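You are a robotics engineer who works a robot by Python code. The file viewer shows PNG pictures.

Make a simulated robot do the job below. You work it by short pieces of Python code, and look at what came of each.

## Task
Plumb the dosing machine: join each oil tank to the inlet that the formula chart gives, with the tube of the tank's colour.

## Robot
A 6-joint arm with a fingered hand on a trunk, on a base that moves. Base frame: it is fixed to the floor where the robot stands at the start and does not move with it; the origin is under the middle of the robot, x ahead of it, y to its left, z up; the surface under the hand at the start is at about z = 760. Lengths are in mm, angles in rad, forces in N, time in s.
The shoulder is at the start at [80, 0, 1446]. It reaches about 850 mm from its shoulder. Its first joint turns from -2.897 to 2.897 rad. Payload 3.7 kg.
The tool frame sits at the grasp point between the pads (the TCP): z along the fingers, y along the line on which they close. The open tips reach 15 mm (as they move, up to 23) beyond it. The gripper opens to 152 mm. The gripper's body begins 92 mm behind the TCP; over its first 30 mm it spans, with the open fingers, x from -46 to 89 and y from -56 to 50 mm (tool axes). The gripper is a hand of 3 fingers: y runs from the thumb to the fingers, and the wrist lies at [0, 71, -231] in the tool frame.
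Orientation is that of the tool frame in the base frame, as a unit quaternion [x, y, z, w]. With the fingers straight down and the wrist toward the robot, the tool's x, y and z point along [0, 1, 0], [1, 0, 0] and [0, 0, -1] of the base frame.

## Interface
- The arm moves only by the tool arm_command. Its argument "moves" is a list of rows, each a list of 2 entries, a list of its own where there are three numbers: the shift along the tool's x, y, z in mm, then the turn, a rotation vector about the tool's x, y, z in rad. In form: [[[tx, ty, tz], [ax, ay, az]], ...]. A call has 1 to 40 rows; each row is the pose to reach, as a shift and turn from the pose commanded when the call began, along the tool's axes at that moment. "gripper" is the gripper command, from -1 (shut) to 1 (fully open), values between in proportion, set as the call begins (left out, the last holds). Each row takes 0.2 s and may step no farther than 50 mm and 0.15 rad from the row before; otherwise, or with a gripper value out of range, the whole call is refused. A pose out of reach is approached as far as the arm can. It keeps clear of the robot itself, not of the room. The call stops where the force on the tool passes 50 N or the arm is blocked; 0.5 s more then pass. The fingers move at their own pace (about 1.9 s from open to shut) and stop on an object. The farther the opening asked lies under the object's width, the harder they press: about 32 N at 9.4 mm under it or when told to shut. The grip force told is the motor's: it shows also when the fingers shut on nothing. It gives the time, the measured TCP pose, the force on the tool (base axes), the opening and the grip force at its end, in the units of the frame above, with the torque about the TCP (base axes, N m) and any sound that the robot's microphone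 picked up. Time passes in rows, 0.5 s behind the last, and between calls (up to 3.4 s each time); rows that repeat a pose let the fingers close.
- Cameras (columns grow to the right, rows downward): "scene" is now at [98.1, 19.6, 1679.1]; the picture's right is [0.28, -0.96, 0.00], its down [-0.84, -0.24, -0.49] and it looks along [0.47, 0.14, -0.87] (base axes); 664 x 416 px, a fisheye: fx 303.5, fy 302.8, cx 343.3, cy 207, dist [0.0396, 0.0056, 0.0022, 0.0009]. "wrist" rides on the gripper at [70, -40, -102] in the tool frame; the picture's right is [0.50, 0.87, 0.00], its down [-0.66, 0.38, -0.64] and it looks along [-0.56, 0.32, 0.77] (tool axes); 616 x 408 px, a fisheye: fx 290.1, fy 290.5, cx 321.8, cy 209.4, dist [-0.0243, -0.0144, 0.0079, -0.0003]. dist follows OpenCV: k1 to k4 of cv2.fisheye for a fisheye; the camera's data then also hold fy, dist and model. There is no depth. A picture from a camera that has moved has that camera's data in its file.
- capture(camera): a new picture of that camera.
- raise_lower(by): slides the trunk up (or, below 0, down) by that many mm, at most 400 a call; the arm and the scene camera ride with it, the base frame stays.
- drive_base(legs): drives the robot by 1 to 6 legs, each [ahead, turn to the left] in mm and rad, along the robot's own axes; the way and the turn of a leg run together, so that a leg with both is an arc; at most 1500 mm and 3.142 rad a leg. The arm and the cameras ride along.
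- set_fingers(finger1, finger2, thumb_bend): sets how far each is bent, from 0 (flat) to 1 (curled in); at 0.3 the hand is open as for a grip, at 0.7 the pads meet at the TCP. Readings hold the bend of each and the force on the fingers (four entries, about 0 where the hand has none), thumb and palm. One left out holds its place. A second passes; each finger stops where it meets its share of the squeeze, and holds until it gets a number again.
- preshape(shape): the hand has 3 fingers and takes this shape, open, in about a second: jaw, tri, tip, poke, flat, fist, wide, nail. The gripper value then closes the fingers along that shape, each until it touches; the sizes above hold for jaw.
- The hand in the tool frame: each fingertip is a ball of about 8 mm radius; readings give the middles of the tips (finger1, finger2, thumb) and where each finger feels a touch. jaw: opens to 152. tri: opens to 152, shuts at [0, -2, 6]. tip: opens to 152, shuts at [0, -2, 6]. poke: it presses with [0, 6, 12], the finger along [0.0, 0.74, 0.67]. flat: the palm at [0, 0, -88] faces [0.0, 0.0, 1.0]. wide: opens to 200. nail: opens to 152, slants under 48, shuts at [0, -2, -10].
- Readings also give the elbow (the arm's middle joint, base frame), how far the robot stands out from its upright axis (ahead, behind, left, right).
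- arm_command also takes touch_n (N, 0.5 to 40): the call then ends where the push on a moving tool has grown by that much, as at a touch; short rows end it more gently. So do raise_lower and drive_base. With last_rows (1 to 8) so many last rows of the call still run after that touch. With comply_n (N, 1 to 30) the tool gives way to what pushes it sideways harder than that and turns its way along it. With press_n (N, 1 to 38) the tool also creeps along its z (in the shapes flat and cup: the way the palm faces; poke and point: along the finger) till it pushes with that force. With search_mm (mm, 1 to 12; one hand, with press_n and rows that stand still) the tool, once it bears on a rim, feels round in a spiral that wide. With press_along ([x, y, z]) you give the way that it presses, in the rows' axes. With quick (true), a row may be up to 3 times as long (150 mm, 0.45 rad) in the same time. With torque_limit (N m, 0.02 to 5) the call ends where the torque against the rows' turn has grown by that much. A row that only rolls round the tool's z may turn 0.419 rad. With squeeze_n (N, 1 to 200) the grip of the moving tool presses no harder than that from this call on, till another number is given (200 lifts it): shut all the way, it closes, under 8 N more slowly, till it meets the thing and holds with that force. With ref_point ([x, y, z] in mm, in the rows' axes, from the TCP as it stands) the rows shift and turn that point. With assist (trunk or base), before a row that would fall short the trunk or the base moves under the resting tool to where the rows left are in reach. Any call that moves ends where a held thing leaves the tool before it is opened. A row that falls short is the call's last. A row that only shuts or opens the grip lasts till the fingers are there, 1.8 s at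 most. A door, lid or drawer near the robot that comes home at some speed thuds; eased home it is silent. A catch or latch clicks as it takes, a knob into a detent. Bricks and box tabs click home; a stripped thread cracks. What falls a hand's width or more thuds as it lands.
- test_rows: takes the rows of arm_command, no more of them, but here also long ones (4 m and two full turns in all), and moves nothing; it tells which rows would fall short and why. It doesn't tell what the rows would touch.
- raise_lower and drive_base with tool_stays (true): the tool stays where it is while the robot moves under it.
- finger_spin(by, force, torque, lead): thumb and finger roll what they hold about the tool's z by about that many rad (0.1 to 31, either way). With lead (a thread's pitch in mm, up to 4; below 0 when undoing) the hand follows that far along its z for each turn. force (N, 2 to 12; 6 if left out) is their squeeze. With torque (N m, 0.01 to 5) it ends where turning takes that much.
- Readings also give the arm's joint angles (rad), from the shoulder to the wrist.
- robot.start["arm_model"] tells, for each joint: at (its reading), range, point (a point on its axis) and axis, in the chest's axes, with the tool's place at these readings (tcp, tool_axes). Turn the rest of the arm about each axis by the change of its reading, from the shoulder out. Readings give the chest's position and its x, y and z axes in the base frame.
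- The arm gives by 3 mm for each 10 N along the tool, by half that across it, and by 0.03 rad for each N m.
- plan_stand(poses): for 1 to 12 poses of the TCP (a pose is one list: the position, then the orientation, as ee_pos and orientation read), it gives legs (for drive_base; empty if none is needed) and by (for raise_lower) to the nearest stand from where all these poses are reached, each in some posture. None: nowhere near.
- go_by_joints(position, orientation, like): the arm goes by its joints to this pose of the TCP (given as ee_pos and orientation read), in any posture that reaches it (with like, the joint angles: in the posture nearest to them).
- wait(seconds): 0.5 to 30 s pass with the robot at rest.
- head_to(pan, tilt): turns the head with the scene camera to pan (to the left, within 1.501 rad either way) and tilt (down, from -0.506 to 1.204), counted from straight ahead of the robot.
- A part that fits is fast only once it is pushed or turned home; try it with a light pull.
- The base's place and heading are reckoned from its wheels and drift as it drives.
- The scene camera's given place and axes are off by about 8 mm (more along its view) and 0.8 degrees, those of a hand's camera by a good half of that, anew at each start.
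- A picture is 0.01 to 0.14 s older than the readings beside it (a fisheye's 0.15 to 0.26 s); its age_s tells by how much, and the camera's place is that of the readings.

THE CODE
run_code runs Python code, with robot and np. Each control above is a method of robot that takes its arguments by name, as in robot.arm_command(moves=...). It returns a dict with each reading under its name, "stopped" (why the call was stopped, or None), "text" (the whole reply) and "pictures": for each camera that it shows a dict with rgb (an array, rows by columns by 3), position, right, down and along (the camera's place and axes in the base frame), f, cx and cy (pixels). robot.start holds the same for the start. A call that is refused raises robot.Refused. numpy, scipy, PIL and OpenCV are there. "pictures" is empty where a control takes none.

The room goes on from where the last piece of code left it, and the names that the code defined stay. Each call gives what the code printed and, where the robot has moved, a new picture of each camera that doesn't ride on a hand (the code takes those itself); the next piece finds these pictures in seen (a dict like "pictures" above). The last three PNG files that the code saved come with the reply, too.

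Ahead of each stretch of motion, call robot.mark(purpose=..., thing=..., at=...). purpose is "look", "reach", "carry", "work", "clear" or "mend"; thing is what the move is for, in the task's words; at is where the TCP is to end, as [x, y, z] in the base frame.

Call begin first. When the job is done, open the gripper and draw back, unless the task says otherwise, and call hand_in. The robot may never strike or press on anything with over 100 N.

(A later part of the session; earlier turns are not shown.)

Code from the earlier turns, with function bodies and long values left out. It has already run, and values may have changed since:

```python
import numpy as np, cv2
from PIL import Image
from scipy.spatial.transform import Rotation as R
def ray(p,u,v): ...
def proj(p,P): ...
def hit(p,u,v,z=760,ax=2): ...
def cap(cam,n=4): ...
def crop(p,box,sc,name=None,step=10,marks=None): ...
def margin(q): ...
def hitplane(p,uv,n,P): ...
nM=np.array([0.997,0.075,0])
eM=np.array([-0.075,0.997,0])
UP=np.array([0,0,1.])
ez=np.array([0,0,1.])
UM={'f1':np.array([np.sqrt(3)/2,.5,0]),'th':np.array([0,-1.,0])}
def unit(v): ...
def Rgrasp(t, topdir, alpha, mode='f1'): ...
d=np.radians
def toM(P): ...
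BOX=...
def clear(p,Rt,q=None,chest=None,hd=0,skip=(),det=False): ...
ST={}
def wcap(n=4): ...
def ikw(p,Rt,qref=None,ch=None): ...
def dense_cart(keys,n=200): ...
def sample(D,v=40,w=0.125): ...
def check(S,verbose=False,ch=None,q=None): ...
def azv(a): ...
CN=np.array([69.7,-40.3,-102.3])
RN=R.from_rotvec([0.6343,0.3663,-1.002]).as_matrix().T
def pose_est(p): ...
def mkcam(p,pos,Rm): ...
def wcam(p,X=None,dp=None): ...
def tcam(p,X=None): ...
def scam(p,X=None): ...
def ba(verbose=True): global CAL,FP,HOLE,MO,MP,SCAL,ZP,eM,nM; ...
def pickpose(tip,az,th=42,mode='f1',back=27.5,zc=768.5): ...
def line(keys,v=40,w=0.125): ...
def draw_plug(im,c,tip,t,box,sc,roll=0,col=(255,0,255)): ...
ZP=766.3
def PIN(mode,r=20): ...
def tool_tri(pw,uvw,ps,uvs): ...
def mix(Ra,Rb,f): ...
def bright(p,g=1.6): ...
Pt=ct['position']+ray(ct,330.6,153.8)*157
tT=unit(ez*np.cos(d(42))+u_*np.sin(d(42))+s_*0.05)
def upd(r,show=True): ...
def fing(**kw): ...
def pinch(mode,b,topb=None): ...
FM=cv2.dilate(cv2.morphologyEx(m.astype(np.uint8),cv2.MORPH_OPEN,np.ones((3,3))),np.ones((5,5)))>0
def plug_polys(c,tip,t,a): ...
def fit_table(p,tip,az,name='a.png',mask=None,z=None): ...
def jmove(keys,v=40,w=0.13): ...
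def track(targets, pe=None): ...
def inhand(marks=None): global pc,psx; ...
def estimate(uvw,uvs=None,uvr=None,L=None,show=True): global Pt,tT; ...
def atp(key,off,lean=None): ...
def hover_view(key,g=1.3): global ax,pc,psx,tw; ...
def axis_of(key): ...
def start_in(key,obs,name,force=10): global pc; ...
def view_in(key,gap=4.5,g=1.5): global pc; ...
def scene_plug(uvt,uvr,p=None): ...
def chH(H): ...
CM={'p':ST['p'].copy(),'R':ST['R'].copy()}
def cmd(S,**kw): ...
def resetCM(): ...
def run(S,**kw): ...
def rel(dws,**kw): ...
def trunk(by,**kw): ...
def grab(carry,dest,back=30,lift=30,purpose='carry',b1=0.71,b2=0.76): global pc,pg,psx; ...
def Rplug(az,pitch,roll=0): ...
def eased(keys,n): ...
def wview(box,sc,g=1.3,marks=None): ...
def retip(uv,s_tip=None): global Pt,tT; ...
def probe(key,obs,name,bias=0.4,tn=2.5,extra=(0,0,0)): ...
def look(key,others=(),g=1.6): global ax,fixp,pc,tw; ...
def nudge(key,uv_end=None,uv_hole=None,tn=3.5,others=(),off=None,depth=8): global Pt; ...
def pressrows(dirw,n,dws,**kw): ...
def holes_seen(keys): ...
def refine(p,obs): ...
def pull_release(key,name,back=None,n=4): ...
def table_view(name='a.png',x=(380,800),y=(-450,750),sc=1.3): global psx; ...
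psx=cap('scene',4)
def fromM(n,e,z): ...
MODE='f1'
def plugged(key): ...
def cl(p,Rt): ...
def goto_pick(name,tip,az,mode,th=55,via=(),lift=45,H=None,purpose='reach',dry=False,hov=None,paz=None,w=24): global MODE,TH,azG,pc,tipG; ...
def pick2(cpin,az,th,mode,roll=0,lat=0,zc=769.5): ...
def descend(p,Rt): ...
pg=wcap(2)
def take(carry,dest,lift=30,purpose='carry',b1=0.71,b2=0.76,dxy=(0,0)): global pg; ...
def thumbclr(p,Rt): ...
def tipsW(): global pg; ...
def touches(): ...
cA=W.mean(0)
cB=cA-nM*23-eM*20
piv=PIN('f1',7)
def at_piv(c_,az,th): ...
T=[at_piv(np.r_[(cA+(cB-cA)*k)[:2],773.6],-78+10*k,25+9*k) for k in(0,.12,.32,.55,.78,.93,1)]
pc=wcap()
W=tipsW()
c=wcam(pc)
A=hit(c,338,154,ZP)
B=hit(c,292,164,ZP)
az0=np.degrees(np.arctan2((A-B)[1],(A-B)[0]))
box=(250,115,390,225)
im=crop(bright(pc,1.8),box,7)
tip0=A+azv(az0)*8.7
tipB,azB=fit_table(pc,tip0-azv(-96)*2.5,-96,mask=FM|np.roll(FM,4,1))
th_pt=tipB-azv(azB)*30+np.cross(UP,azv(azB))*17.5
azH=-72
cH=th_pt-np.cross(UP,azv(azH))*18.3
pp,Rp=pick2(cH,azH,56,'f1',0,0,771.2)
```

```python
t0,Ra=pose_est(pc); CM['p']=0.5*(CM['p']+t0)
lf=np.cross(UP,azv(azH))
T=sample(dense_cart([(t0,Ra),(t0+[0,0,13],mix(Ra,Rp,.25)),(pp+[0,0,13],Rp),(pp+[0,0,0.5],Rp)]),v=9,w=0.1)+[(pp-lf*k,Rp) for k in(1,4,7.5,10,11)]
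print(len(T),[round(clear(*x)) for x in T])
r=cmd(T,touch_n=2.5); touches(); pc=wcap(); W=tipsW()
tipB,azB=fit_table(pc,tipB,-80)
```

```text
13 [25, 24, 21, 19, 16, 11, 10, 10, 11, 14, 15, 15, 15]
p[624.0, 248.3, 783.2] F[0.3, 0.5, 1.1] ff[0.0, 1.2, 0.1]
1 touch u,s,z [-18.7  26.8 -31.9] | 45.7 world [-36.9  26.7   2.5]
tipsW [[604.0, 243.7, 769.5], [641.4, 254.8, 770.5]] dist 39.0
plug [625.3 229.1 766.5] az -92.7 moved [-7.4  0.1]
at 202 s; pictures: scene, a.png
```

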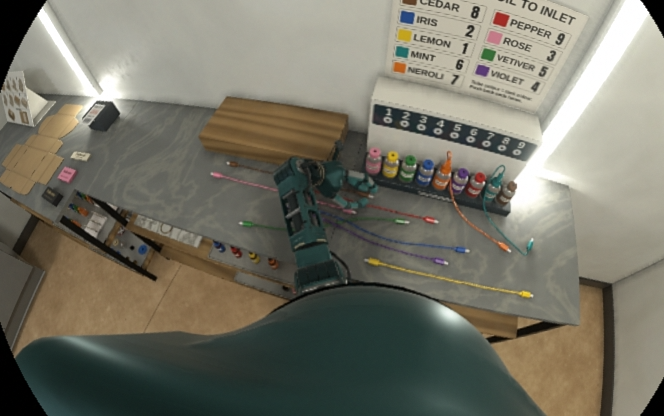

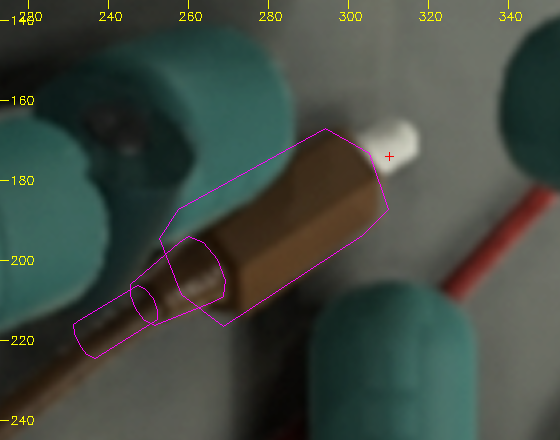

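```python
c=wcam(pc); A=hit(c,310.5,170.5,ZP); B=hit(c,247,209.5,ZP); print(A,B,np.degrees(np.arctan2((A-B)[1],(A-B)[0])),np.linalg.norm(A-B))
tipB=np.array([626,228.8,ZP]); azB=-91
cpin=tipB-azv(azB)*30
for az in(-86,-83,-80):
    for th in(54,52):
        pp,Rp=pick2(cpin,az,th,'f1',0,0,770.5); print(az,th,cl(pp,Rp),thumbclr(pp,Rp),round(margin(ikw(pp,Rp,ST['q'])),2))
```

```text
[626.824 228.005 766.454] [628.39  271.254 766.454] -92.07375934677185 43.27744707165392
-86 54 {'wood': (-2.3, 24), 'plate': (12.1, 11), 'table': (15.3, 5)} 6.6 0.0
-86 52 {'wood': (-0.5, 24), 'plate': (12.0, 11), 'table': (16.0, 5)} 8.2 0.02
-83 54 {'wood': (-0.3, 24), 'plate': (14.4, 11), 'table': (15.3, 5)} 5.1 0.06
-83 52 {'wood': (0.9, 24), 'plate': (14.2, 11), 'table': (16.0, 5)} 6.7 0.08
-80 54 {'wood': (3.3, 24), 'table': (15.3, 5), 'plate': (16.7, 11)} 5.4 0.12
-80 52 {'wood': (4.0, 24), 'table': (16.0, 5), 'plate': (16.5, 11)} 6.7 0.14
at 202 s; pictures: none, as the robot has not moved
```

```python
cpin=tipB-azv(azB)*30.5
pp,Rp=pick2(cpin,-81,52.5,'f1',0,0,771.0); t0,Ra=pose_est(pc); CM['p']=0.5*(CM['p']+t0)
T=[(t0+(pp-t0)*k+[0,0,z],mix(Ra,Rp,k)) for k,z in((.2,1.2),(.55,1.5),(.9,1),(1,0.3))]
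r=cmd(T,touch_n=2.5); touches()
pinch('f1',0.66); W=tipsW(); touches()
Image.fromarray(crop(bright(pg,1.6),(230,120,380,250),5)).save('a.png')
```

```text
p[626.6, 259.7, 785.0] F[0.2, -0.1, -0.1] ff[0.1, 0.0, 0.1]
no touch
p[626.6, 259.6, 784.8] F[-0.7, -0.4, -0.7] ff[0.1, 0.0, 0.1]
tipsW [[612.5, 258.5, 773.4], [640.7, 262.9, 774.2]] dist 28.5
no touch
at 204 s; pictures: scene, a.png
```

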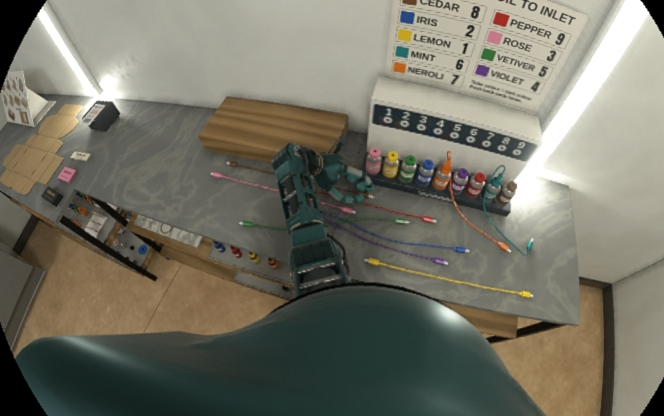

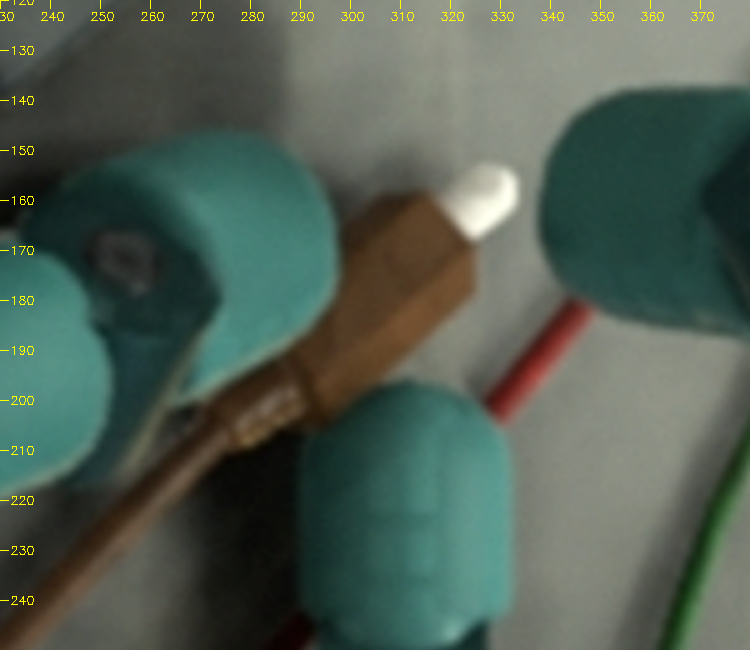

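```python
resetCM()
r=rel([[0.3,-1.5,-0.8],[0.4,-2.2,-1.7]]+[[0.4,-2.2,-z] for z in(2.4,3,3.6,4.2,4.8)],touch_n=1.0); touches(); W=tipsW()
```

```text
p[627.7, 256.4, 780.4] F[1.3, 0.0, 1.9] ff[0.0, 0.7, 1.0] STOP in row 7: the force on the tool changed by as much as was aske
1 touch u,s,z [-2.6 -7.1  3.1] | 8.2 world [ 7.2  0.3 -3.9]
2 touch u,s,z [-3.4  6.8  1.8] | 7.8 world [-6.8 -0.4 -3.8]
tipsW [[613.2, 255.4, 770.7], [641.7, 258.7, 770.8]] dist 28.7
at 206 s; pictures: scene
```

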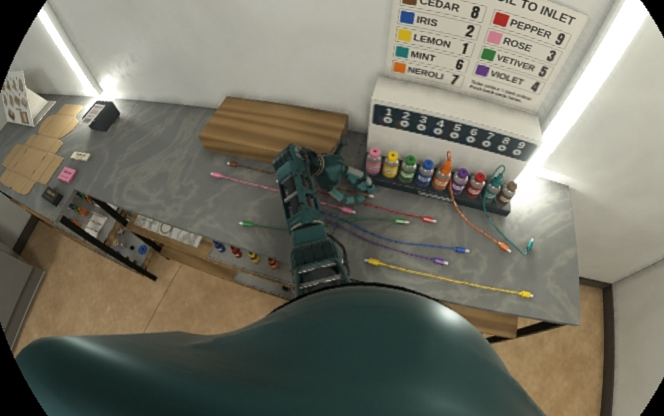

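```python
pinch('f1',0.705); touches(); W=tipsW()
Image.fromarray(crop(bright(pg,1.6),(230,120,380,250),5)).save('a.png')
```

```text
p[628.1, 258.1, 783.4] F[-0.7, 0.8, 6.7] ff[0.0, 3.9, 6.4]
1 touch u,s,z [-3.6 -5.3  2.4] | 6.9 world [ 5.2  1.1 -4.3]
2 touch u,s,z [-3.   5.1  2. ] | 6.2 world [-5.  -0.6 -3.6]
tipsW [[616.8, 253.8, 772.4], [638.3, 257.3, 773.9]] dist 21.7
at 207 s; pictures: scene, a.png
```

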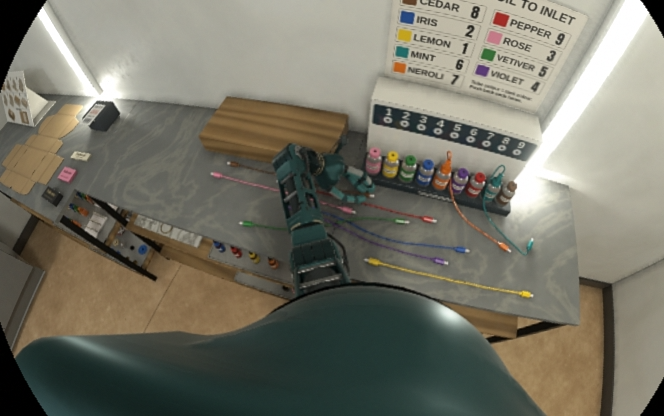

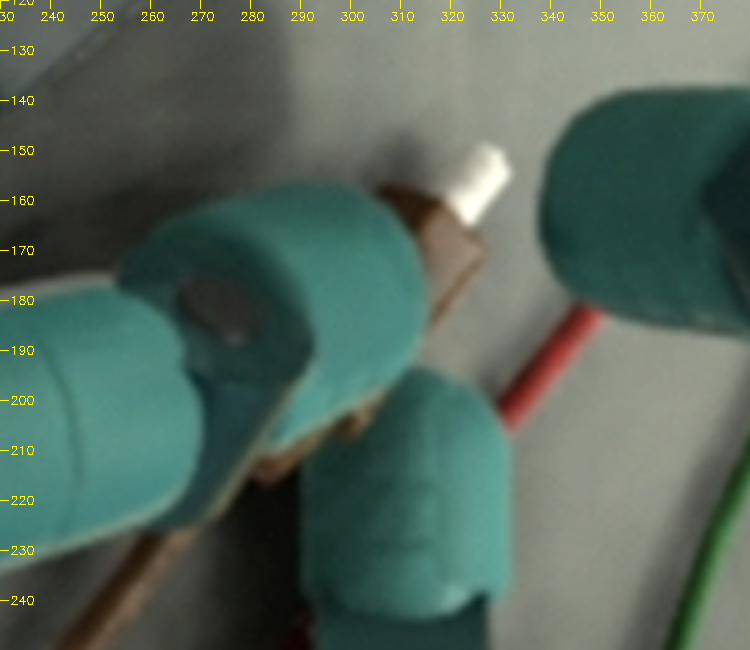

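```python
r=robot.capture(camera='wrist'); print([k for k in r])
if 'fingertips' in r:
    upd(r); touches(); W=tipsW(); print(ST['tips'],r['bend'])
```

```text
['stopped', 'text', 'taken', 'pictures']
at 207 s; pictures: none, as the robot has not moved
```

```python
upd(robot.wait(seconds=0.5)); touches(); W=tipsW(); print(ST['tips'],ST['r']['bend'])
Image.fromarray(crop(bright(pg,1.6),(230,120,380,250),5,None,10,proj(tcam(pg),ST['tips']))).save('a.png')
```

```text
p[628.0, 258.0, 783.6] F[0.3, 1.0, 5.0] ff[0.0, 6.0, 7.5]
1 touch u,s,z [-3.2 -4.7  2.3] | 6.2 world [ 4.7  0.9 -3.9]
2 touch u,s,z [-2.2  5.9  1.8] | 6.6 world [-5.8 -1.  -2.9]
tipsW [[617.8, 253.4, 773.8], [638.2, 257.1, 774.1]] dist 20.7
[[ 19.9  12.8   5.5]
 [-10.5   7.    8.5]
 [ -0.2 -11.    8. ]] [0.62, 0.66, 0.7]
at 208 s; pictures: scene, a.png
```

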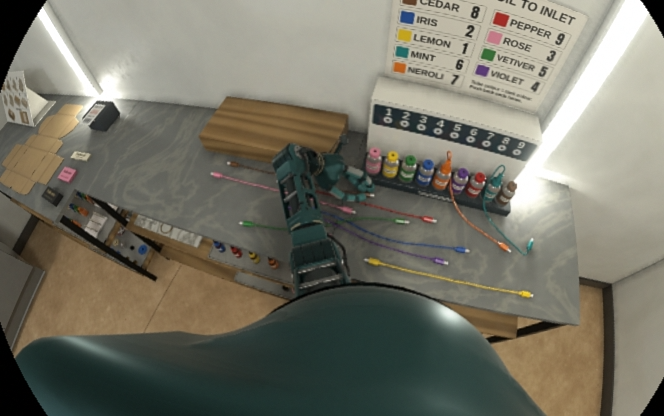

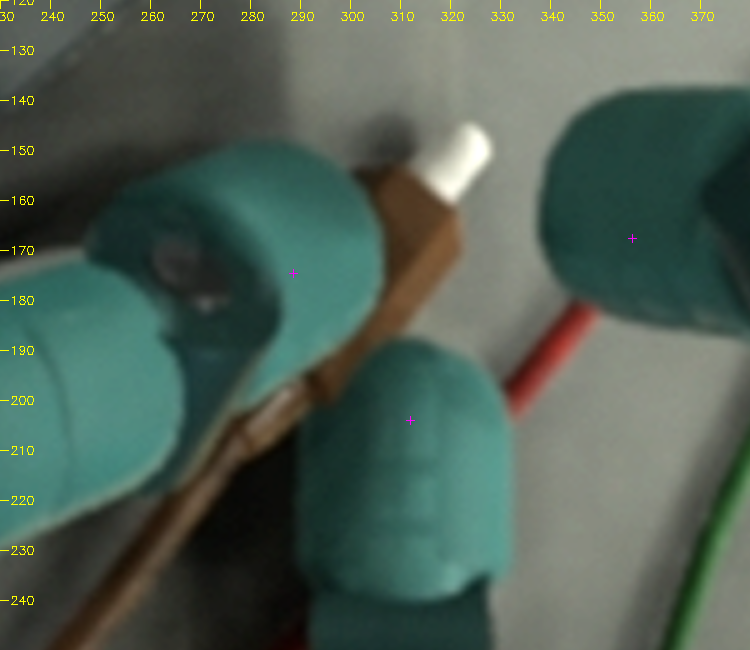

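```python
robot.mark(purpose='carry',thing='brown tube to the brown tank',at=(HOLE['brown']+[0,0,25]).round().tolist())
r=rel([[0,-0.2*z,z] for z in(2,5,10,16,22,26)]); touches(); print(ST['tips'].tolist())
if not r['stopped']:
    pinch('f1',0.755); touches(); print(ST['tips'].tolist())
inhand()
```

```text
p[628.0, 253.3, 808.1] F[0.8, 0.3, 1.2] ff[0.1, 7.7, 7.8]
1 touch u,s,z [-0.5 -6.3  1.1] | 6.4 world [ 6.3  0.4 -1.1]
2 touch u,s,z [-4.6  3.   8. ] | 9.7 world [-2.4 -4.  -8.5]
[[19.9, 12.8, 5.5], [-14.2, 7.9, 10.3], [0.5, -7.2, 5.5]]
p[627.8, 253.2, 807.8] F[-0.4, -0.2, 0.0] ff[0.1, 10.3, 10.4]
1 touch u,s,z [-0.2 -5.7  1.1] | 5.8 world [ 5.7  0.1 -0.8]
2 touch u,s,z [-4.   2.4  9.5] | 10.6 world [-1.6 -5.4 -9. ]
[[19.9, 12.8, 5.5], [-15.5, 8.8, 9.4], [0.2, -6.4, 4.0]]
at 210 s; pictures: scene, a.png
```

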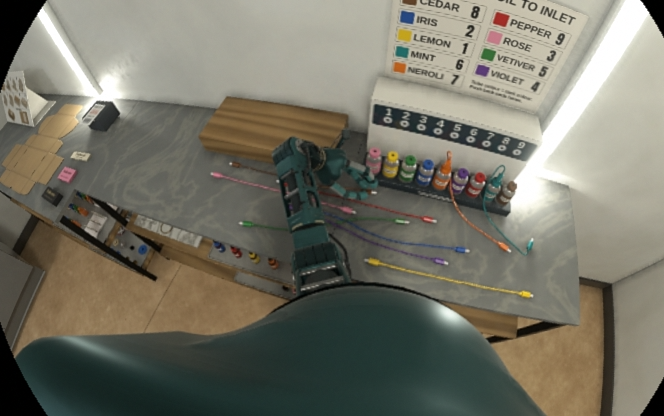

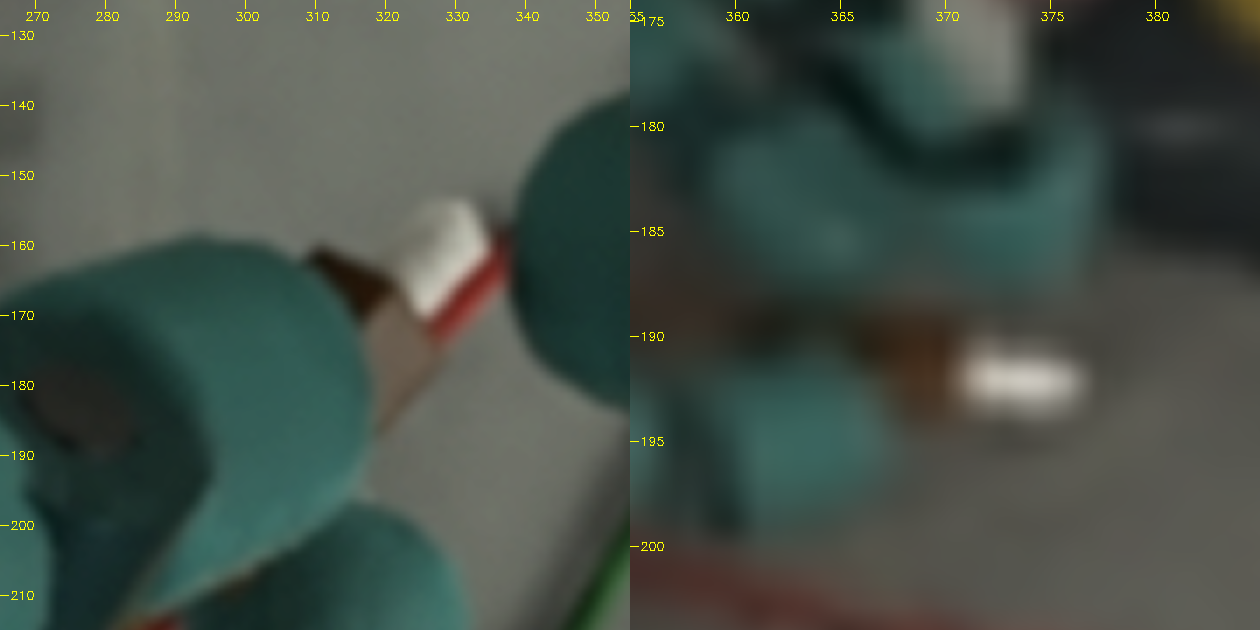

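```python
def usz(P):
    u=UM[MODE]; s=np.cross(ez,u); return np.round([P@u,P@s,P[2]],1)
def cmid():
    tt=ST['r'].get('touch'); i=[1,2] if MODE=='f1' else [0,1]
    return np.mean([tt[k] for k in i],0)
def est2(uvw,uvs=None,L=None,C=None,show=True):
    global Pt,tT,CMID
    u=UM[MODE]; s=np.cross(ez,u); ct=tcam(pc); dd=ray(ct,*uvw); o=ct['position']; C=cmid() if C is None else C; CMID=C
    Lp=(C@s-o@s)/(dd@s); Lf=Lp; msg=f'L plane {Lp:.1f}'
    if uvs is not None:
        P,e=tool_tri(pc,uvw,psx,uvs); Lt=np.linalg.norm(P-o); msg+=f' L tri {Lt:.1f} res {np.ravel(e).round(1)}'; Lf=0.7*Lt+0.3*Lp
    if L is not None: Lf=L
    Pt=o+dd*Lf; tT=unit(Pt-C)
    print(msg,'| tip',usz(Pt),'C',usz(C),'alpha',round(np.degrees(np.arctan2(tT@u,tT[2])),1),'side',round(np.degrees(np.arcsin(tT@s)),1),'ahead',round(np.linalg.norm(Pt-C),1))
    if show:
        box=np.array((255,125,355,235)); Image.fromarray(draw_plug(crop(bright(pc,1.5),box,7),ct,Pt,tT,box,7)).save('a.png')
est2((329,160),(374.8,192))
```

```text
L plane 151.4 L tri 156.7 res [ 0.3 -0.7 -0.1  0.1] | tip [ 8.2  4.9 30.3] C [-8.1  3.2 12. ] alpha 41.6 side 3.9 ahead 24.6
at 210 s; pictures: a.png
```

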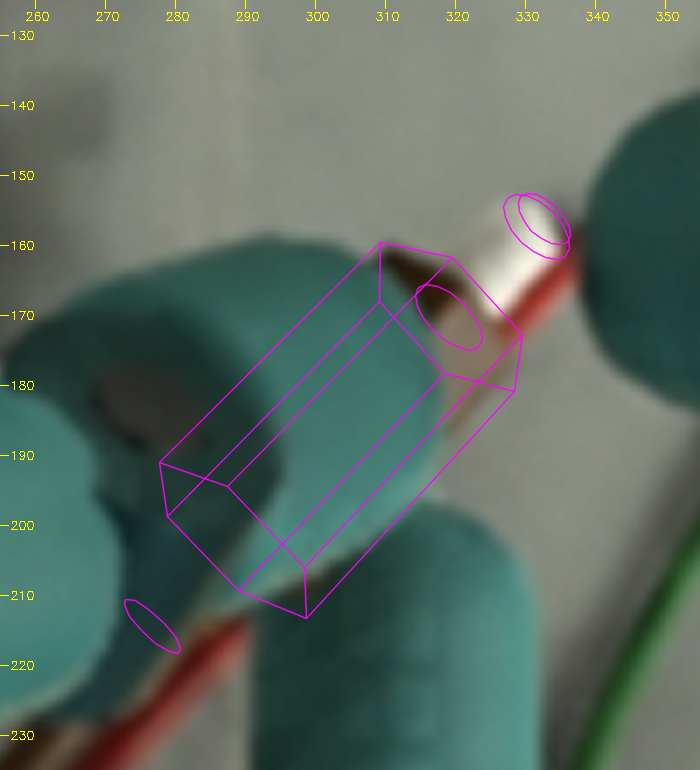

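```python
plugged('brown')
for azd in(225,232,240,248,256):
    o=[]
    for dist in(230,260,290):
        P_=HOLE['brown']+azv(azd)*dist; pp,Rp=pickpose(P_,azd,55,'f1',30,770.3); best=None
        for H in(1330,1250,1170):
            q=ikw(pp,Rp,None,chH(H))
            if q is not None and (best is None or margin(q)>best[1]): best=(H,round(float(margin(q)),2),round(clear(pp,Rp,q,chH(H),ST['hd'])))
        o.append((P_[:2].round().tolist(),best))
    print(azd,o)
del BOX['p_brown']
for H in(1330,1290):
    for lean in(205,215,225):
        p,Rt=atp('brown',(0,0,5),lean); q=ikw(p,Rt,None,chH(H)); print(H,lean,None if q is None else (q,round(margin(q),2),cl(p,Rt)))
```

```text
225 [([570.0, -293.0], (1170, 0.12, 6)), ([549.0, -314.0], (1170, 0.23, 15)), ([528.0, -335.0], (1170, 0.31, 15))]
232 [([591.0, -312.0], (1170, 0.22, 8)), ([573.0, -335.0], (1170, 0.32, 15)), ([554.0, -359.0], (1170, 0.39, 15))]
240 [([618.0, -330.0], None), ([603.0, -356.0], (1170, 0.24, 15)), ([588.0, -382.0], None)]
248 [([647.0, -344.0], None), ([636.0, -371.0], None), ([624.0, -399.0], None)]
256 [([677.0, -354.0], None), ([670.0, -383.0], None), ([663.0, -412.0], None)]
1330 205 (array([ 0.712,  0.484,  0.   ,  1.241, -2.505,  0.599, -0.063]), np.float64(0.36), {'p_mint': (18.7, 6), 'caps': (34.0, 0), 'tanks': (45.1, 0)})
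1330 215 (array([ 0.765,  0.578,  0.   ,  1.075,  0.94 , -0.711,  2.732]), np.float64(0.27), {'p_mint': (24.7, 6), 'caps': (32.9, 0), 'tanks': (44.0, 0)})
1330 225 (array([ 0.803,  0.713,  0.   ,  0.82 ,  1.161, -0.837,  2.432]), np.float64(0.57), {'p_mint': (29.8, 5), 'caps': (32.4, 0), 'tanks': (43.4, 0)})
1290 205 (array([ 0.712,  0.496,  0.   ,  1.372, -2.607,  0.719,  0.066]), np.float64(0.24), {'p_mint': (18.7, 6), 'caps': (34.0, 0), 'tanks': (45.1, 0)})
1290 215 (array([ 0.765,  0.581,  0.   ,  1.221, -2.323,  0.806, -0.243]), np.float64(0.15), {'p_mint': (24.7, 6), 'caps': (32.9, 0), 'tanks': (44.0, 0)})
1290 225 (array([ 0.803,  0.696,  0.   ,  1.004,  1.036, -0.914,  2.626]), np.float64(0.38), {'p_mint': (29.8, 5), 'caps': (32.4, 0), 'tanks': (43.4, 0)})
at 210 s; pictures: none, as the robot has not moved
```

```python
LEAN=222
def K(tipW,az,pitch,roll=0):
    Rt=Rplug(az,pitch,roll); return np.array(tipW,float)-Rt@Pt,Rt
def line_from(p,Rt,keys,v=40,w=0.125): return sample(dense_cart([(p,Rt)]+list(keys)),v,w)
tw0=ST['p']+ST['R']@Pt; a0=ST['R']@tT; print(tw0,np.degrees(np.arctan2(a0[1],a0[0])),np.degrees(np.arcsin(-a0[2])))
keys=[K((612,190,1010),-82,8),K((592,70,1170),-85,18),K((550,-170,1205),-105,35),K((500,-385,1190),-125,55),K((560,-330,1130),-132,70),K((655,-240,1000),-138,85),atp('brown',(-28,-42,38)),atp('brown',(-6,-20,19)),atp('brown',(0,0,12))]
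S=line_from(ST['p']+[0,0,70],ST['R'],keys,v=32,w=0.1)
check(S,True,ch=chH(1320))
```

```text
[627.445 223.77  795.77 ] -85.06948297080656 -4.028775790751206
0 [626. 252. 893.] [-0.546  0.497  0.     1.313 -0.654 -1.415  2.766] 0.24 43
1 [622. 247. 924.] [-0.528  0.475  0.     1.493 -0.6   -1.503  2.676] 0.33 66
2 [619. 241. 954.] [-0.505  0.47   0.     1.644 -0.552 -1.592  2.599] 0.4 88
3 [616. 232. 984.] [-0.477  0.48   0.     1.772 -0.507 -1.683  2.533] 0.32 104
4 [ 612.  222. 1013.] [-0.445  0.506  0.     1.878 -0.469 -1.777  2.475] 0.23 115
5 [ 609.  211. 1042.] [-0.411  0.545  0.     1.964 -0.437 -1.874  2.424] 0.13 131
6 [ 606.  198. 1070.] [-0.372  0.595  0.     2.03  -0.409 -1.971  2.377] 0.04 150
7 [ 604.  183. 1097.] [-0.327  0.655  0.     2.081 -0.382 -2.067  2.335] -0.06 171
8 [ 602.  166. 1124.] [-0.277  0.72   0.     2.118 -0.351 -2.16   2.299] -0.15 193
9 [ 599.  148. 1148.] [-0.218  0.788  0.     2.144 -0.312 -2.25   2.273] -0.24 202
10 [ 597.  126. 1171.] [-0.148  0.856  0.     2.161 -0.257 -2.332  2.262] -0.33 206
11 [ 593.  101. 1189.] [-0.062  0.914  0.     2.17  -0.173 -2.403  2.276] -0.4 211
12 [ 589.   72. 1199.] [ 0.04   0.953  0.     2.175 -0.059 -2.451  2.32 ] -0.44 217
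13 [ 585.   42. 1208.] [ 0.143  0.987  0.     2.165  0.054 -2.476  2.377] -0.47 223
14 [ 581.   12. 1214.] [ 0.244  1.016  0.     2.142  0.161 -2.483  2.437] -0.48 230
15 [ 577.  -18. 1220.] [ 0.343  1.042  0.     2.107  0.257 -2.473  2.492] -0.47 237
16 [ 573.  -49. 1225.] [ 0.439  1.065  0.     2.061  0.341 -2.451  2.537] -0.44 245
17 [ 568.  -79. 1229.] [ 0.53   1.087  0.     2.006  0.411 -2.417  2.571] -0.41 253
18 [ 564. -110. 1231.] [ 0.617  1.106  0.     1.942  0.469 -2.375  2.592] -0.37 262
19 [ 559. -141. 1233.] [ 0.7    1.125  0.     1.87   0.517 -2.326  2.603] -0.32 273
20 [ 553. -171. 1233.] [ 0.779  1.143  0.     1.791  0.559 -2.272  2.604] -0.26 284
21 [ 547. -202. 1233.] [ 0.851  1.162  0.     1.705  0.591 -2.216  2.592] -0.21 296
22 [ 540. -232. 1232.] [ 0.918  1.186  0.     1.61   0.616 -2.157  2.572] -0.15 308
23 [ 533. -263. 1231.] [ 0.98   1.214  0.     1.501  0.635 -2.094  2.545] -0.09 321
24 [ 526. -293. 1230.] [ 1.038  1.25   0.     1.376  0.651 -2.026  2.513] -0.02 335
25 [ 519. -323. 1229.] [ 1.093  1.295  0.     1.23   0.665 -1.948  2.477] 0.06 348
26 [ 512. -354. 1227.] [ 1.146  1.353  0.     1.049  0.682 -1.855  2.438] 0.15 359
27 [ 505. -379. 1223.] [ 1.196  1.422  0.     0.839  0.713 -1.745  2.408] 0.26 370
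28 [ 508. -379. 1216.] [ 1.214  1.414  0.     0.805  0.756 -1.698  2.46 ] 0.31 370
29 [ 525. -364. 1198.] [ 1.202  1.342  0.     0.877  0.794 -1.666  2.552] 0.34 356
30 [ 544. -348. 1179.] [ 1.182  1.265  0.     0.954  0.821 -1.629  2.629] 0.37 339
31 [ 561. -332. 1159.] [ 1.161  1.189  0.     1.022  0.843 -1.584  2.689] 0.31 323
32 [ 578. -317. 1137.] [ 1.14   1.114  0.     1.078  0.861 -1.531  2.734] 0.27 305
33 [ 593. -303. 1115.] [ 1.117  1.043  0.     1.119  0.874 -1.47   2.764] 0.24 276
34 [ 609. -289. 1092.] [ 1.093  0.977  0.     1.145  0.886 -1.405  2.783] 0.22 248
35 [ 624. -274. 1068.] [ 1.067  0.917  0.     1.158  0.898 -1.336  2.789] 0.21 220
36 [ 638. -260. 1045.] [ 1.038  0.864  0.     1.157  0.911 -1.266  2.784] 0.22 193
37 [ 652. -244. 1022.] [ 1.008  0.818  0.     1.144  0.929 -1.196  2.766] 0.24 167
38 [ 665. -229.  998.] [ 0.979  0.778  0.     1.114  0.958 -1.126  2.732] 0.27 143
39 [ 678. -213.  974.] [ 0.95   0.746  0.     1.069  0.997 -1.055  2.684] 0.32 122
40 [ 691. -197.  951.] [ 0.916  0.723  0.     1.014  1.039 -0.984  2.628] 0.37 97
41 [ 706. -179.  932.] [ 0.87   0.712  0.     0.96   1.063 -0.912  2.585] 0.42 70
42 [ 721. -156.  917.] [ 0.818  0.693  0.     0.94   1.065 -0.848  2.575] 0.43 43
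43 [ 724. -141.  912.] [ 0.794  0.659  0.     0.989  1.041 -0.834  2.608] 0.39 28
rows 44 margin -0.48 clear 28.5 dq 0.21 q end [ 0.794  0.659  0.     0.989  1.041 -0.834  2.608]
at 210 s; pictures: none, as the robot has not moved
```

```python
keys=[K((612,190,1010),-82,-8),K((595,70,1180),-85,-18),K((560,-170,1215),-103,0),K((500,-385,1190),-122,45),K((560,-330,1130),-132,68),K((655,-240,1000),-138,85),atp('brown',(-28,-42,38)),atp('brown',(-6,-20,19)),atp('brown',(0,0,12))]
S=line_from(ST['p']+[0,0,80],ST['R'],keys,v=32,w=0.11)
check(S,False,ch=chH(1330)); print([round(float(margin(ikw(p,Rt,None,chH(1330)))),2) for p,Rt in S])
```

```text
rows 45 margin -0.19 clear 28.5 dq 0.16 q end [ 0.794  0.662  0.     0.944  1.074 -0.813  2.559]
[0.23, 0.32, 0.4, 0.38, 0.32, 0.26, 0.21, 0.16, 0.12, 0.09, 0.06, 0.04, -0.0, -0.04, -0.08, -0.12, -0.15, -0.18, -0.19, -0.19, -0.18, -0.16, -0.14, -0.1, -0.04, 0.03, 0.1, 0.17, 0.22, 0.27, 0.31, 0.36, 0.33, 0.28, 0.25, 0.24, 0.23, 0.24, 0.26, 0.3, 0.35, 0.41, 0.46, 0.48, 0.44]
at 210 s; pictures: none, as the robot has not moved
```

```python
keys=[K((612,190,1010),-82,-8),K((600,70,1180),-85,-24),K((575,-170,1205),-98,-15),K((500,-385,1188),-120,36),K((560,-330,1130),-132,64),K((655,-240,1000),-138,85),atp('brown',(-28,-42,38)),atp('brown',(-6,-20,19)),atp('brown',(0,0,12))]
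S=line_from(ST['p']+[0,0,80],ST['R'],keys,v=32,w=0.12)
check(S,False,ch=chH(1330)); print([round(float(margin(ikw(p,Rt,None,chH(1330)))),2) for p,Rt in S])
```

```text
rows 45 margin -0.01 clear 28.5 dq 0.14 q end [ 0.794  0.662  0.     0.944  1.074 -0.813  2.559]
[0.23, 0.32, 0.4, 0.38, 0.32, 0.27, 0.22, 0.19, 0.17, 0.15, 0.15, 0.14, 0.12, 0.1, 0.09, 0.07, 0.06, 0.05, 0.05, 0.04, 0.02, 0.0, -0.01, -0.0, 0.02, 0.05, 0.09, 0.14, 0.17, 0.22, 0.27, 0.32, 0.34, 0.29, 0.25, 0.23, 0.23, 0.24, 0.26, 0.3, 0.35, 0.41, 0.46, 0.48, 0.44]
at 210 s; pictures: none, as the robot has not moved
```

```python
print(check(line_from(ST['p']+[0,0,100],ST['R'],keys,v=32,w=0.12),ch=chH(1350)))
trunk(100)
S=line(keys[:4],v=34,w=0.12)
if check(S): run(S); touches()
psx=cap('scene',2); Image.fromarray(cv2.resize(psx['rgb'][60:330,330:664],None,fx=4,fy=4,interpolation=cv2.INTER_CUBIC)).save('a.png')
```

```text
rows 45 margin 0.03 clear 28.5 dq 0.15 q end [ 0.794  0.676  0.     0.842  1.153 -0.774  2.447]
True
p[627.1, 252.6, 908.6] F[-0.4, -0.2, 0.3] ff[0.1, 10.3, 10.5]
rows 28 margin 0.03 clear 63.4 dq 0.15 q end [ 1.087  1.239  0.     1.174  0.469 -1.83   2.286]
p[511.6, -375.1, 1215.5] F[0.3, 0.0, 0.1] ff[0.0, 9.8, 10.1]
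1 touch u,s,z [ 1.3 -5.7  0.4] | 5.9 world [ 4.4 -3.9  0.4]
2 touch u,s,z [-4.8  2.4  9. ] | 10.5 world [ -0.1   3.1 -10. ]
at 218 s; pictures: scene, a.png
```

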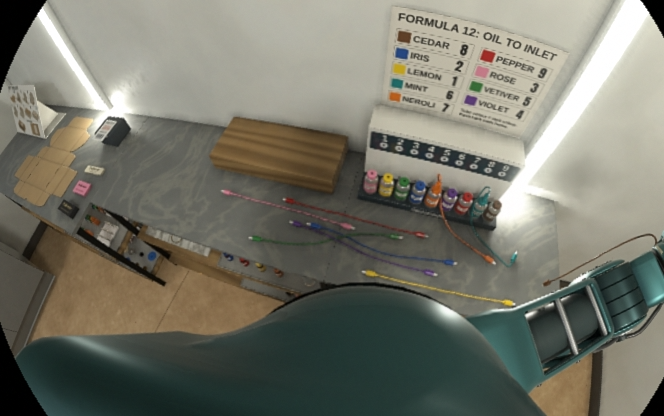

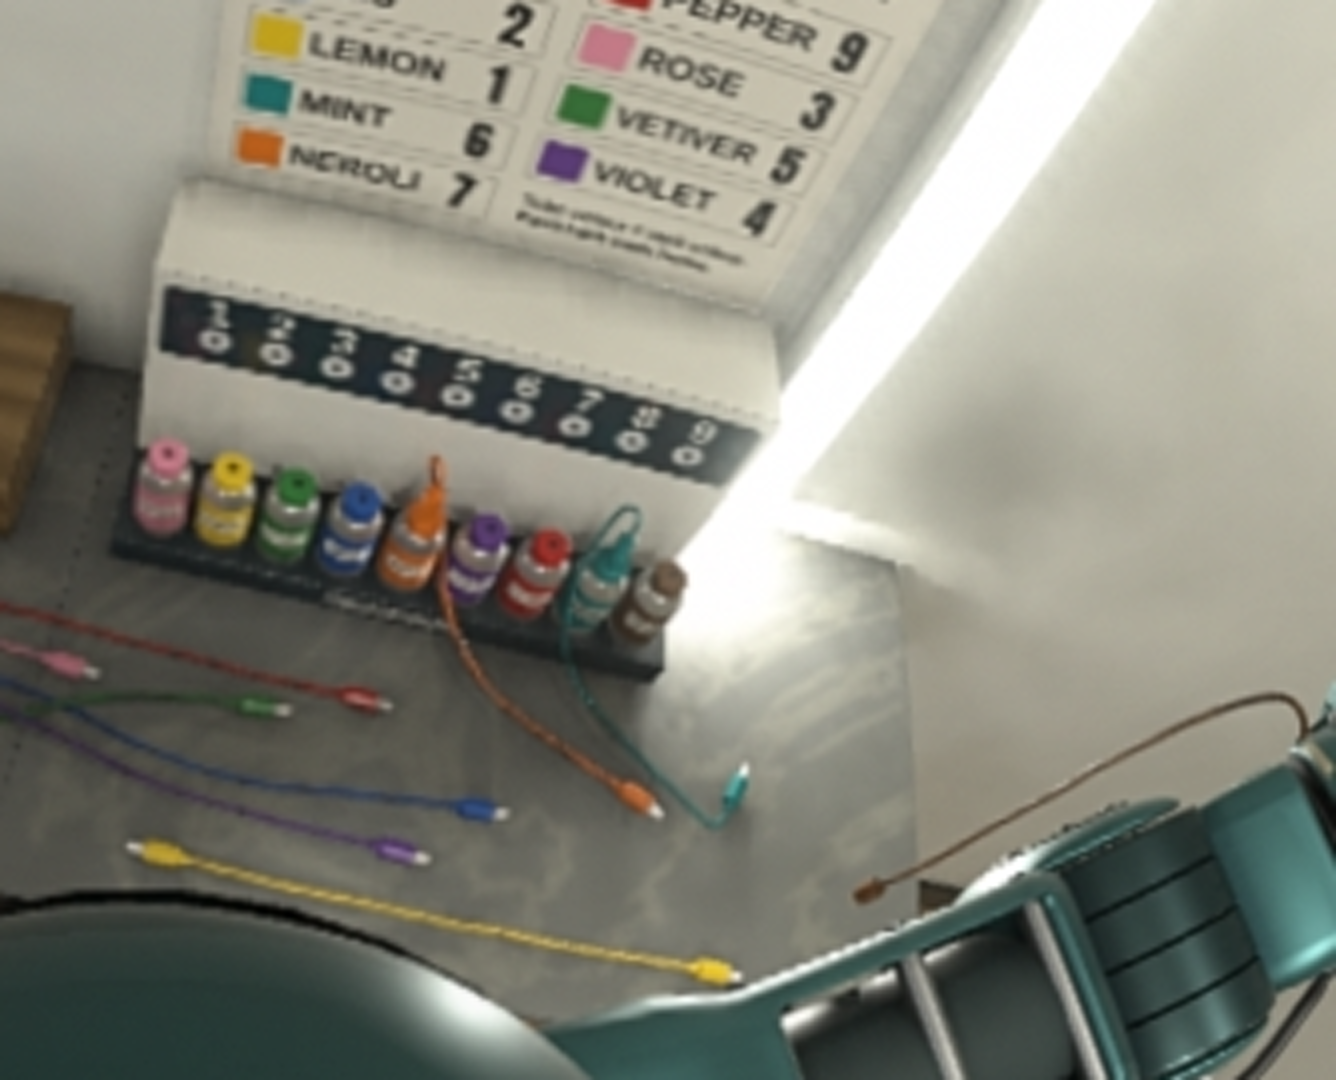

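```python
s=scam(psx)
for z in(770,800,830,860): print(z,hit(s,547,282.5,z).round())
for z in(1150,1200,1230,1260): print(z,hit(s,644,235,z).round())
print(ST['p']+ST['R']@Pt, ST['p']+ST['R']@(Pt-42*tT))
print([hit(s,*x,760).round() for x in[(555,201),(558,250),(560,280)]])
pc=wcap(2); Image.fromarray(bright(pc,1.1)['rgb']).save('b.png')
```

```text
770 [ 585. -376.  770.]
800 [ 570. -357.  800.]
830 [ 555. -337.  830.]
860 [ 540. -318.  860.]
1150 [ 575. -396. 1150.]
1200 [ 530. -332. 1200.]
1230 [ 503. -294. 1230.]
1260 [ 476. -256. 1260.]
[ 502.348 -386.783 1187.413] [ 519.342 -357.236 1211.953]
[array([ 919., -411.,  760.]), array([ 718., -422.,  760.]), array([ 612., -434.,  760.])]
at 219 s; pictures: b.png
```

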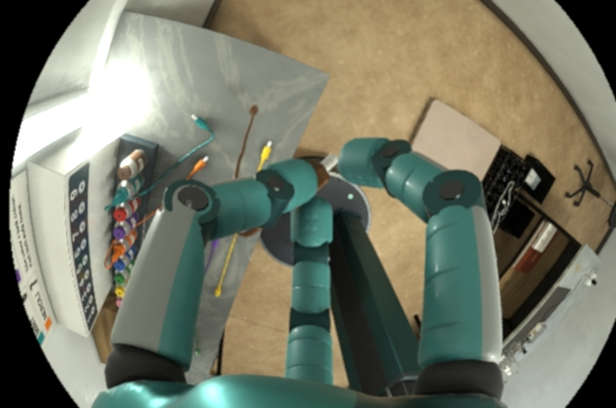

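```python
keys2=[K((468,-432,1135),-124,45),K((535,-362,1085),-132,62),K((645,-250,990),-138,84),atp('brown',(-28,-42,38)),atp('brown',(-6,-20,19)),atp('brown',(0,0,12))]
S=eased(keys2[:1],6)+line_from(*keys2[0],keys2[1:],v=26,w=0.1)
if check(S):
    run(S); fing(finger1=0.585); touches(); hover_view('brown')
```

```text
rows 26 margin 0.19 clear 28.5 dq 0.11 q end [ 0.794  0.673  0.     0.853  1.145 -0.779  2.458]
p[723.0, -140.0, 911.6] F[-0.5, -0.2, -0.3] ff[0.1, 10.0, 10.1]
p[722.9, -140.1, 911.5] F[-0.8, 0.0, 0.0] ff[0.1, 10.1, 10.3]
1 touch u,s,z [ 0.2 -6.3  0.6] | 6.4 world [ 4.2 -4.8 -0.1]
2 touch u,s,z [-4.1  2.1  8.5] | 9.7 world [ 5.7  6.9 -3.8]
tip-hole n,e,z [-0.5  2.1 11.8] axis [ 0.  0. -1.]
at 227 s; pictures: scene, a.png
```

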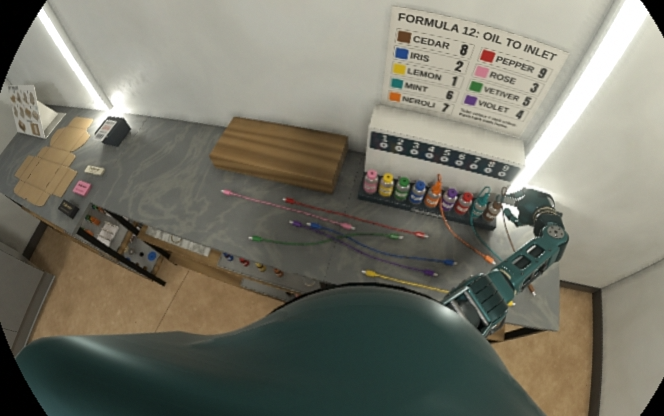

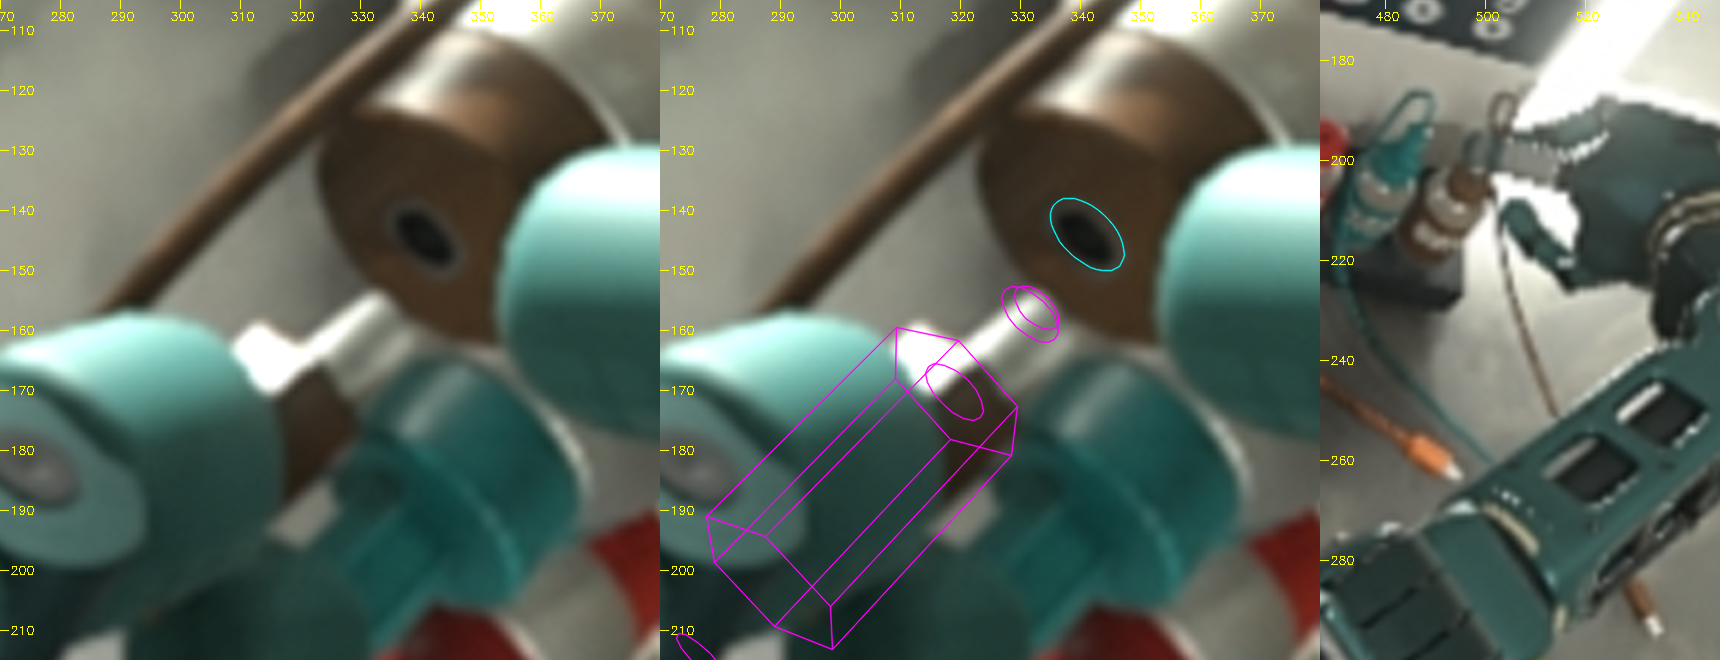

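```python
box=np.array((300,130,360,195)); im=crop(bright(pc,1.5),box,12)
def retip2(uv,dL=0):
    global Pt,tT
    ct=tcam(pc); u=UM[MODE]; s=np.cross(ez,u); ln=np.linalg.norm(Pt-CMID)
    P=hitplane(ct,uv,s,Pt)+ray(ct,*uv)*dL; tT=unit(P-CMID); Pt=P
    print('tip',usz(Pt),'alpha',round(np.degrees(np.arctan2(tT@u,tT[2])),1),'side',round(np.degrees(np.arcsin(tT@s)),1),'ahead',round(np.linalg.norm(Pt-CMID),1),'was',round(ln,1))
retip2((330.5,161.5))
Image.fromarray(np.hstack([im,draw_plug(im.copy(),tcam(pc),Pt,tT,box,12)])).save('a.png'); print(usz(cmid()))
```

```text
tip [ 9.   4.9 28.1] alpha 46.8 side 4.1 ahead 23.5 was 24.6
[-7.7  2.6 11.1]
at 227 s; pictures: a.png
```

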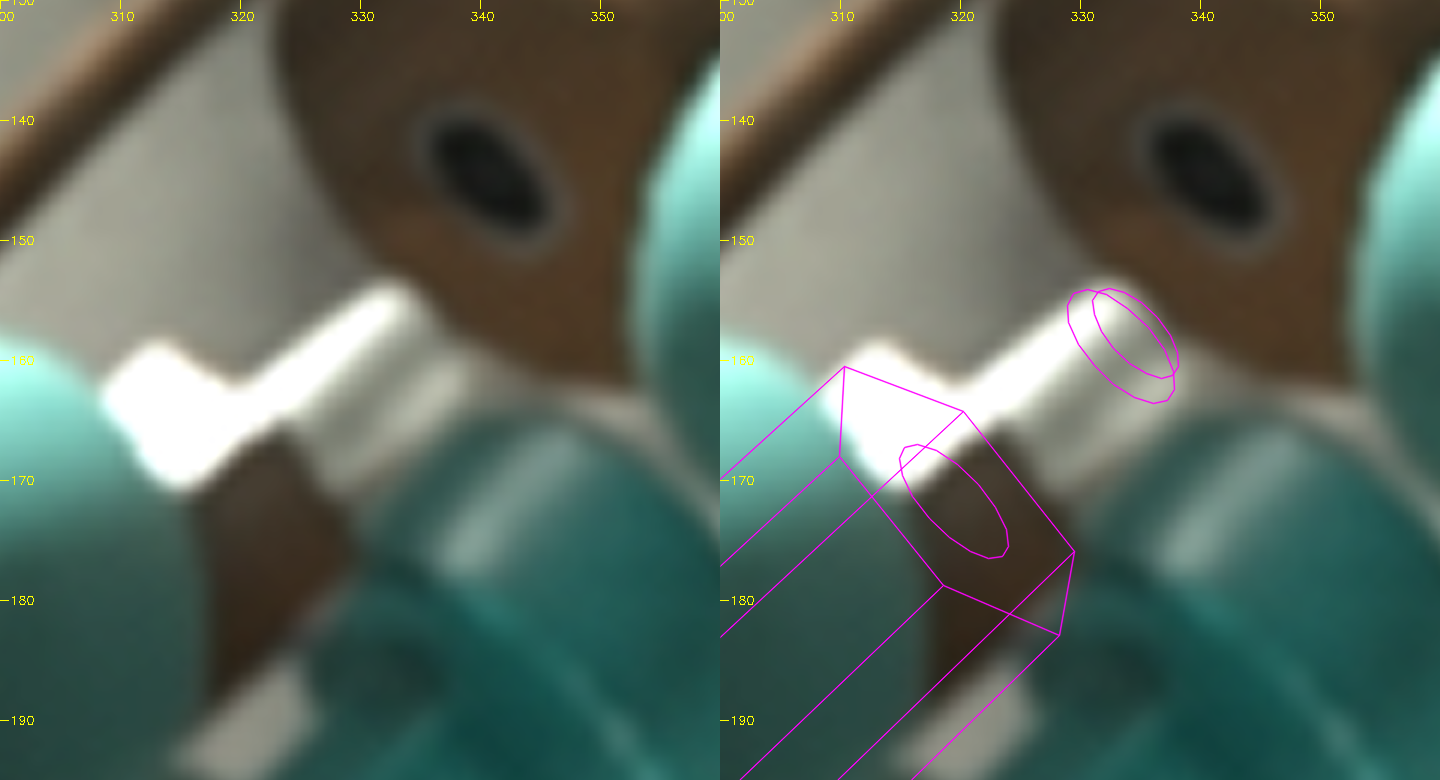

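```python
CMID=0.5*(CMID+cmid()); retip2((330.6,161.7),0.3)
obs=holes_seen(['brown']); print(obs,proj(wcam(pc),HOLE['brown']))
probe('brown',obs,'brown tube into the brown tank')
```

```text
tip [ 9.   5.  28.1] alpha 45.6 side 5.1 ahead 23.7 was 23.7
{'brown': (np.float64(340.4705359786793), np.float64(144.61356233343204))} [341.09 144.07]
pose fix [-0.1 -0.2 -0.3]
off [ 2.7 -0.3  0. ] h 12.6 turn 4.1
p[726.0, -140.6, 902.8] F[0.1, -0.6, -0.2] ff[0.0, 9.9, 10.2] STOP in row 9: the force on the tool changed by as much as was aske
tip-hole n,e,z [2.  0.2 4.3]
at 229 s; pictures: scene, a.png
```

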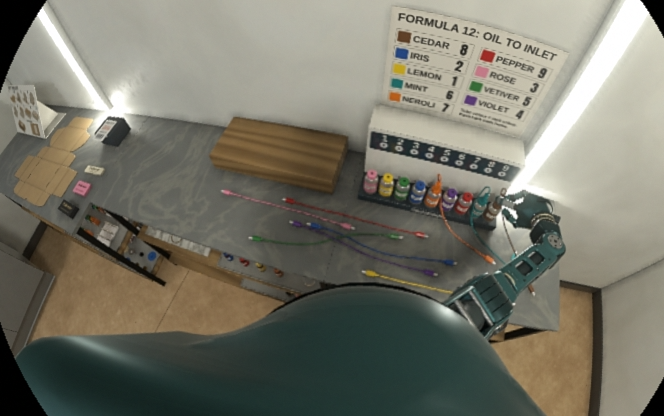

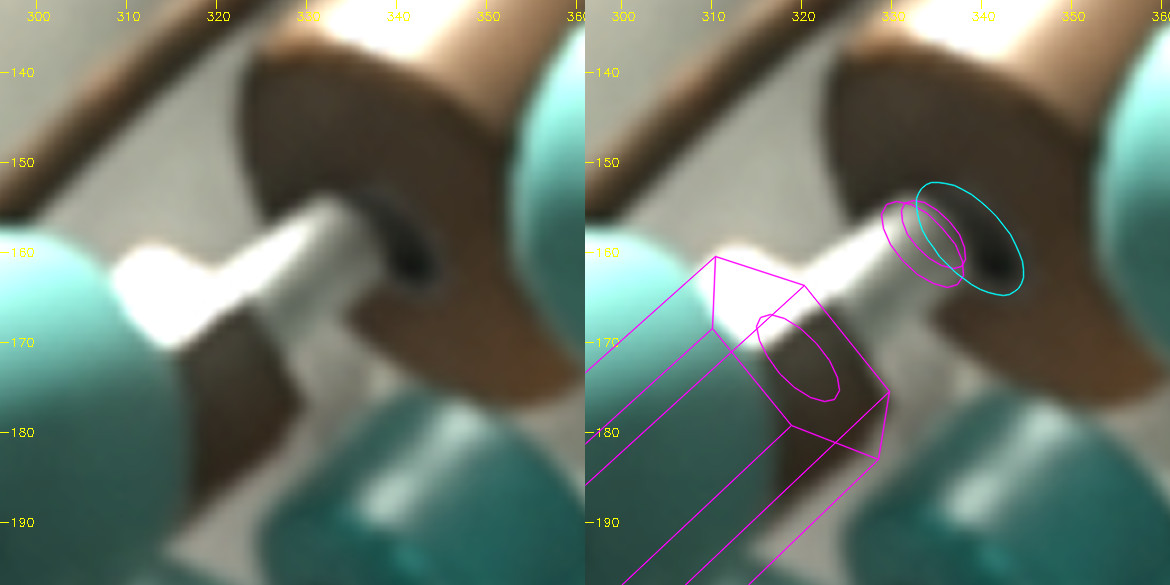

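```python
t,Rt=fixp; c=mkcam(pc,t+Rt@(CN+CAL[:3]),Rt@RN@R.from_rotvec(CAL[3:6]).as_matrix()); H=HOLE['brown']
E=hitplane(c,(334.6,158.2),UP,H+[0,0,0.4]); Hh=hitplane(c,(338.7,158.5),UP,H); off=(Hh-E)*[1,1,0]; print(off, off@nM, off@eM)
nudge('brown',off=off)
```

```text
[-2.377 -1.551 -0.   ] -2.500267422178126 -1.3425947666175733
shift [-2.4 -1.6 -0. ]
p[722.5, -142.9, 898.0] F[0.4, -0.3, -0.5] ff[0.0, 10.1, 10.2] STOP in row 12: the force on the tool changed by as much as was ask
tip-hole n,e,z [-0.9 -1.4 -0.2]
at 232 s; pictures: scene, a.png
```

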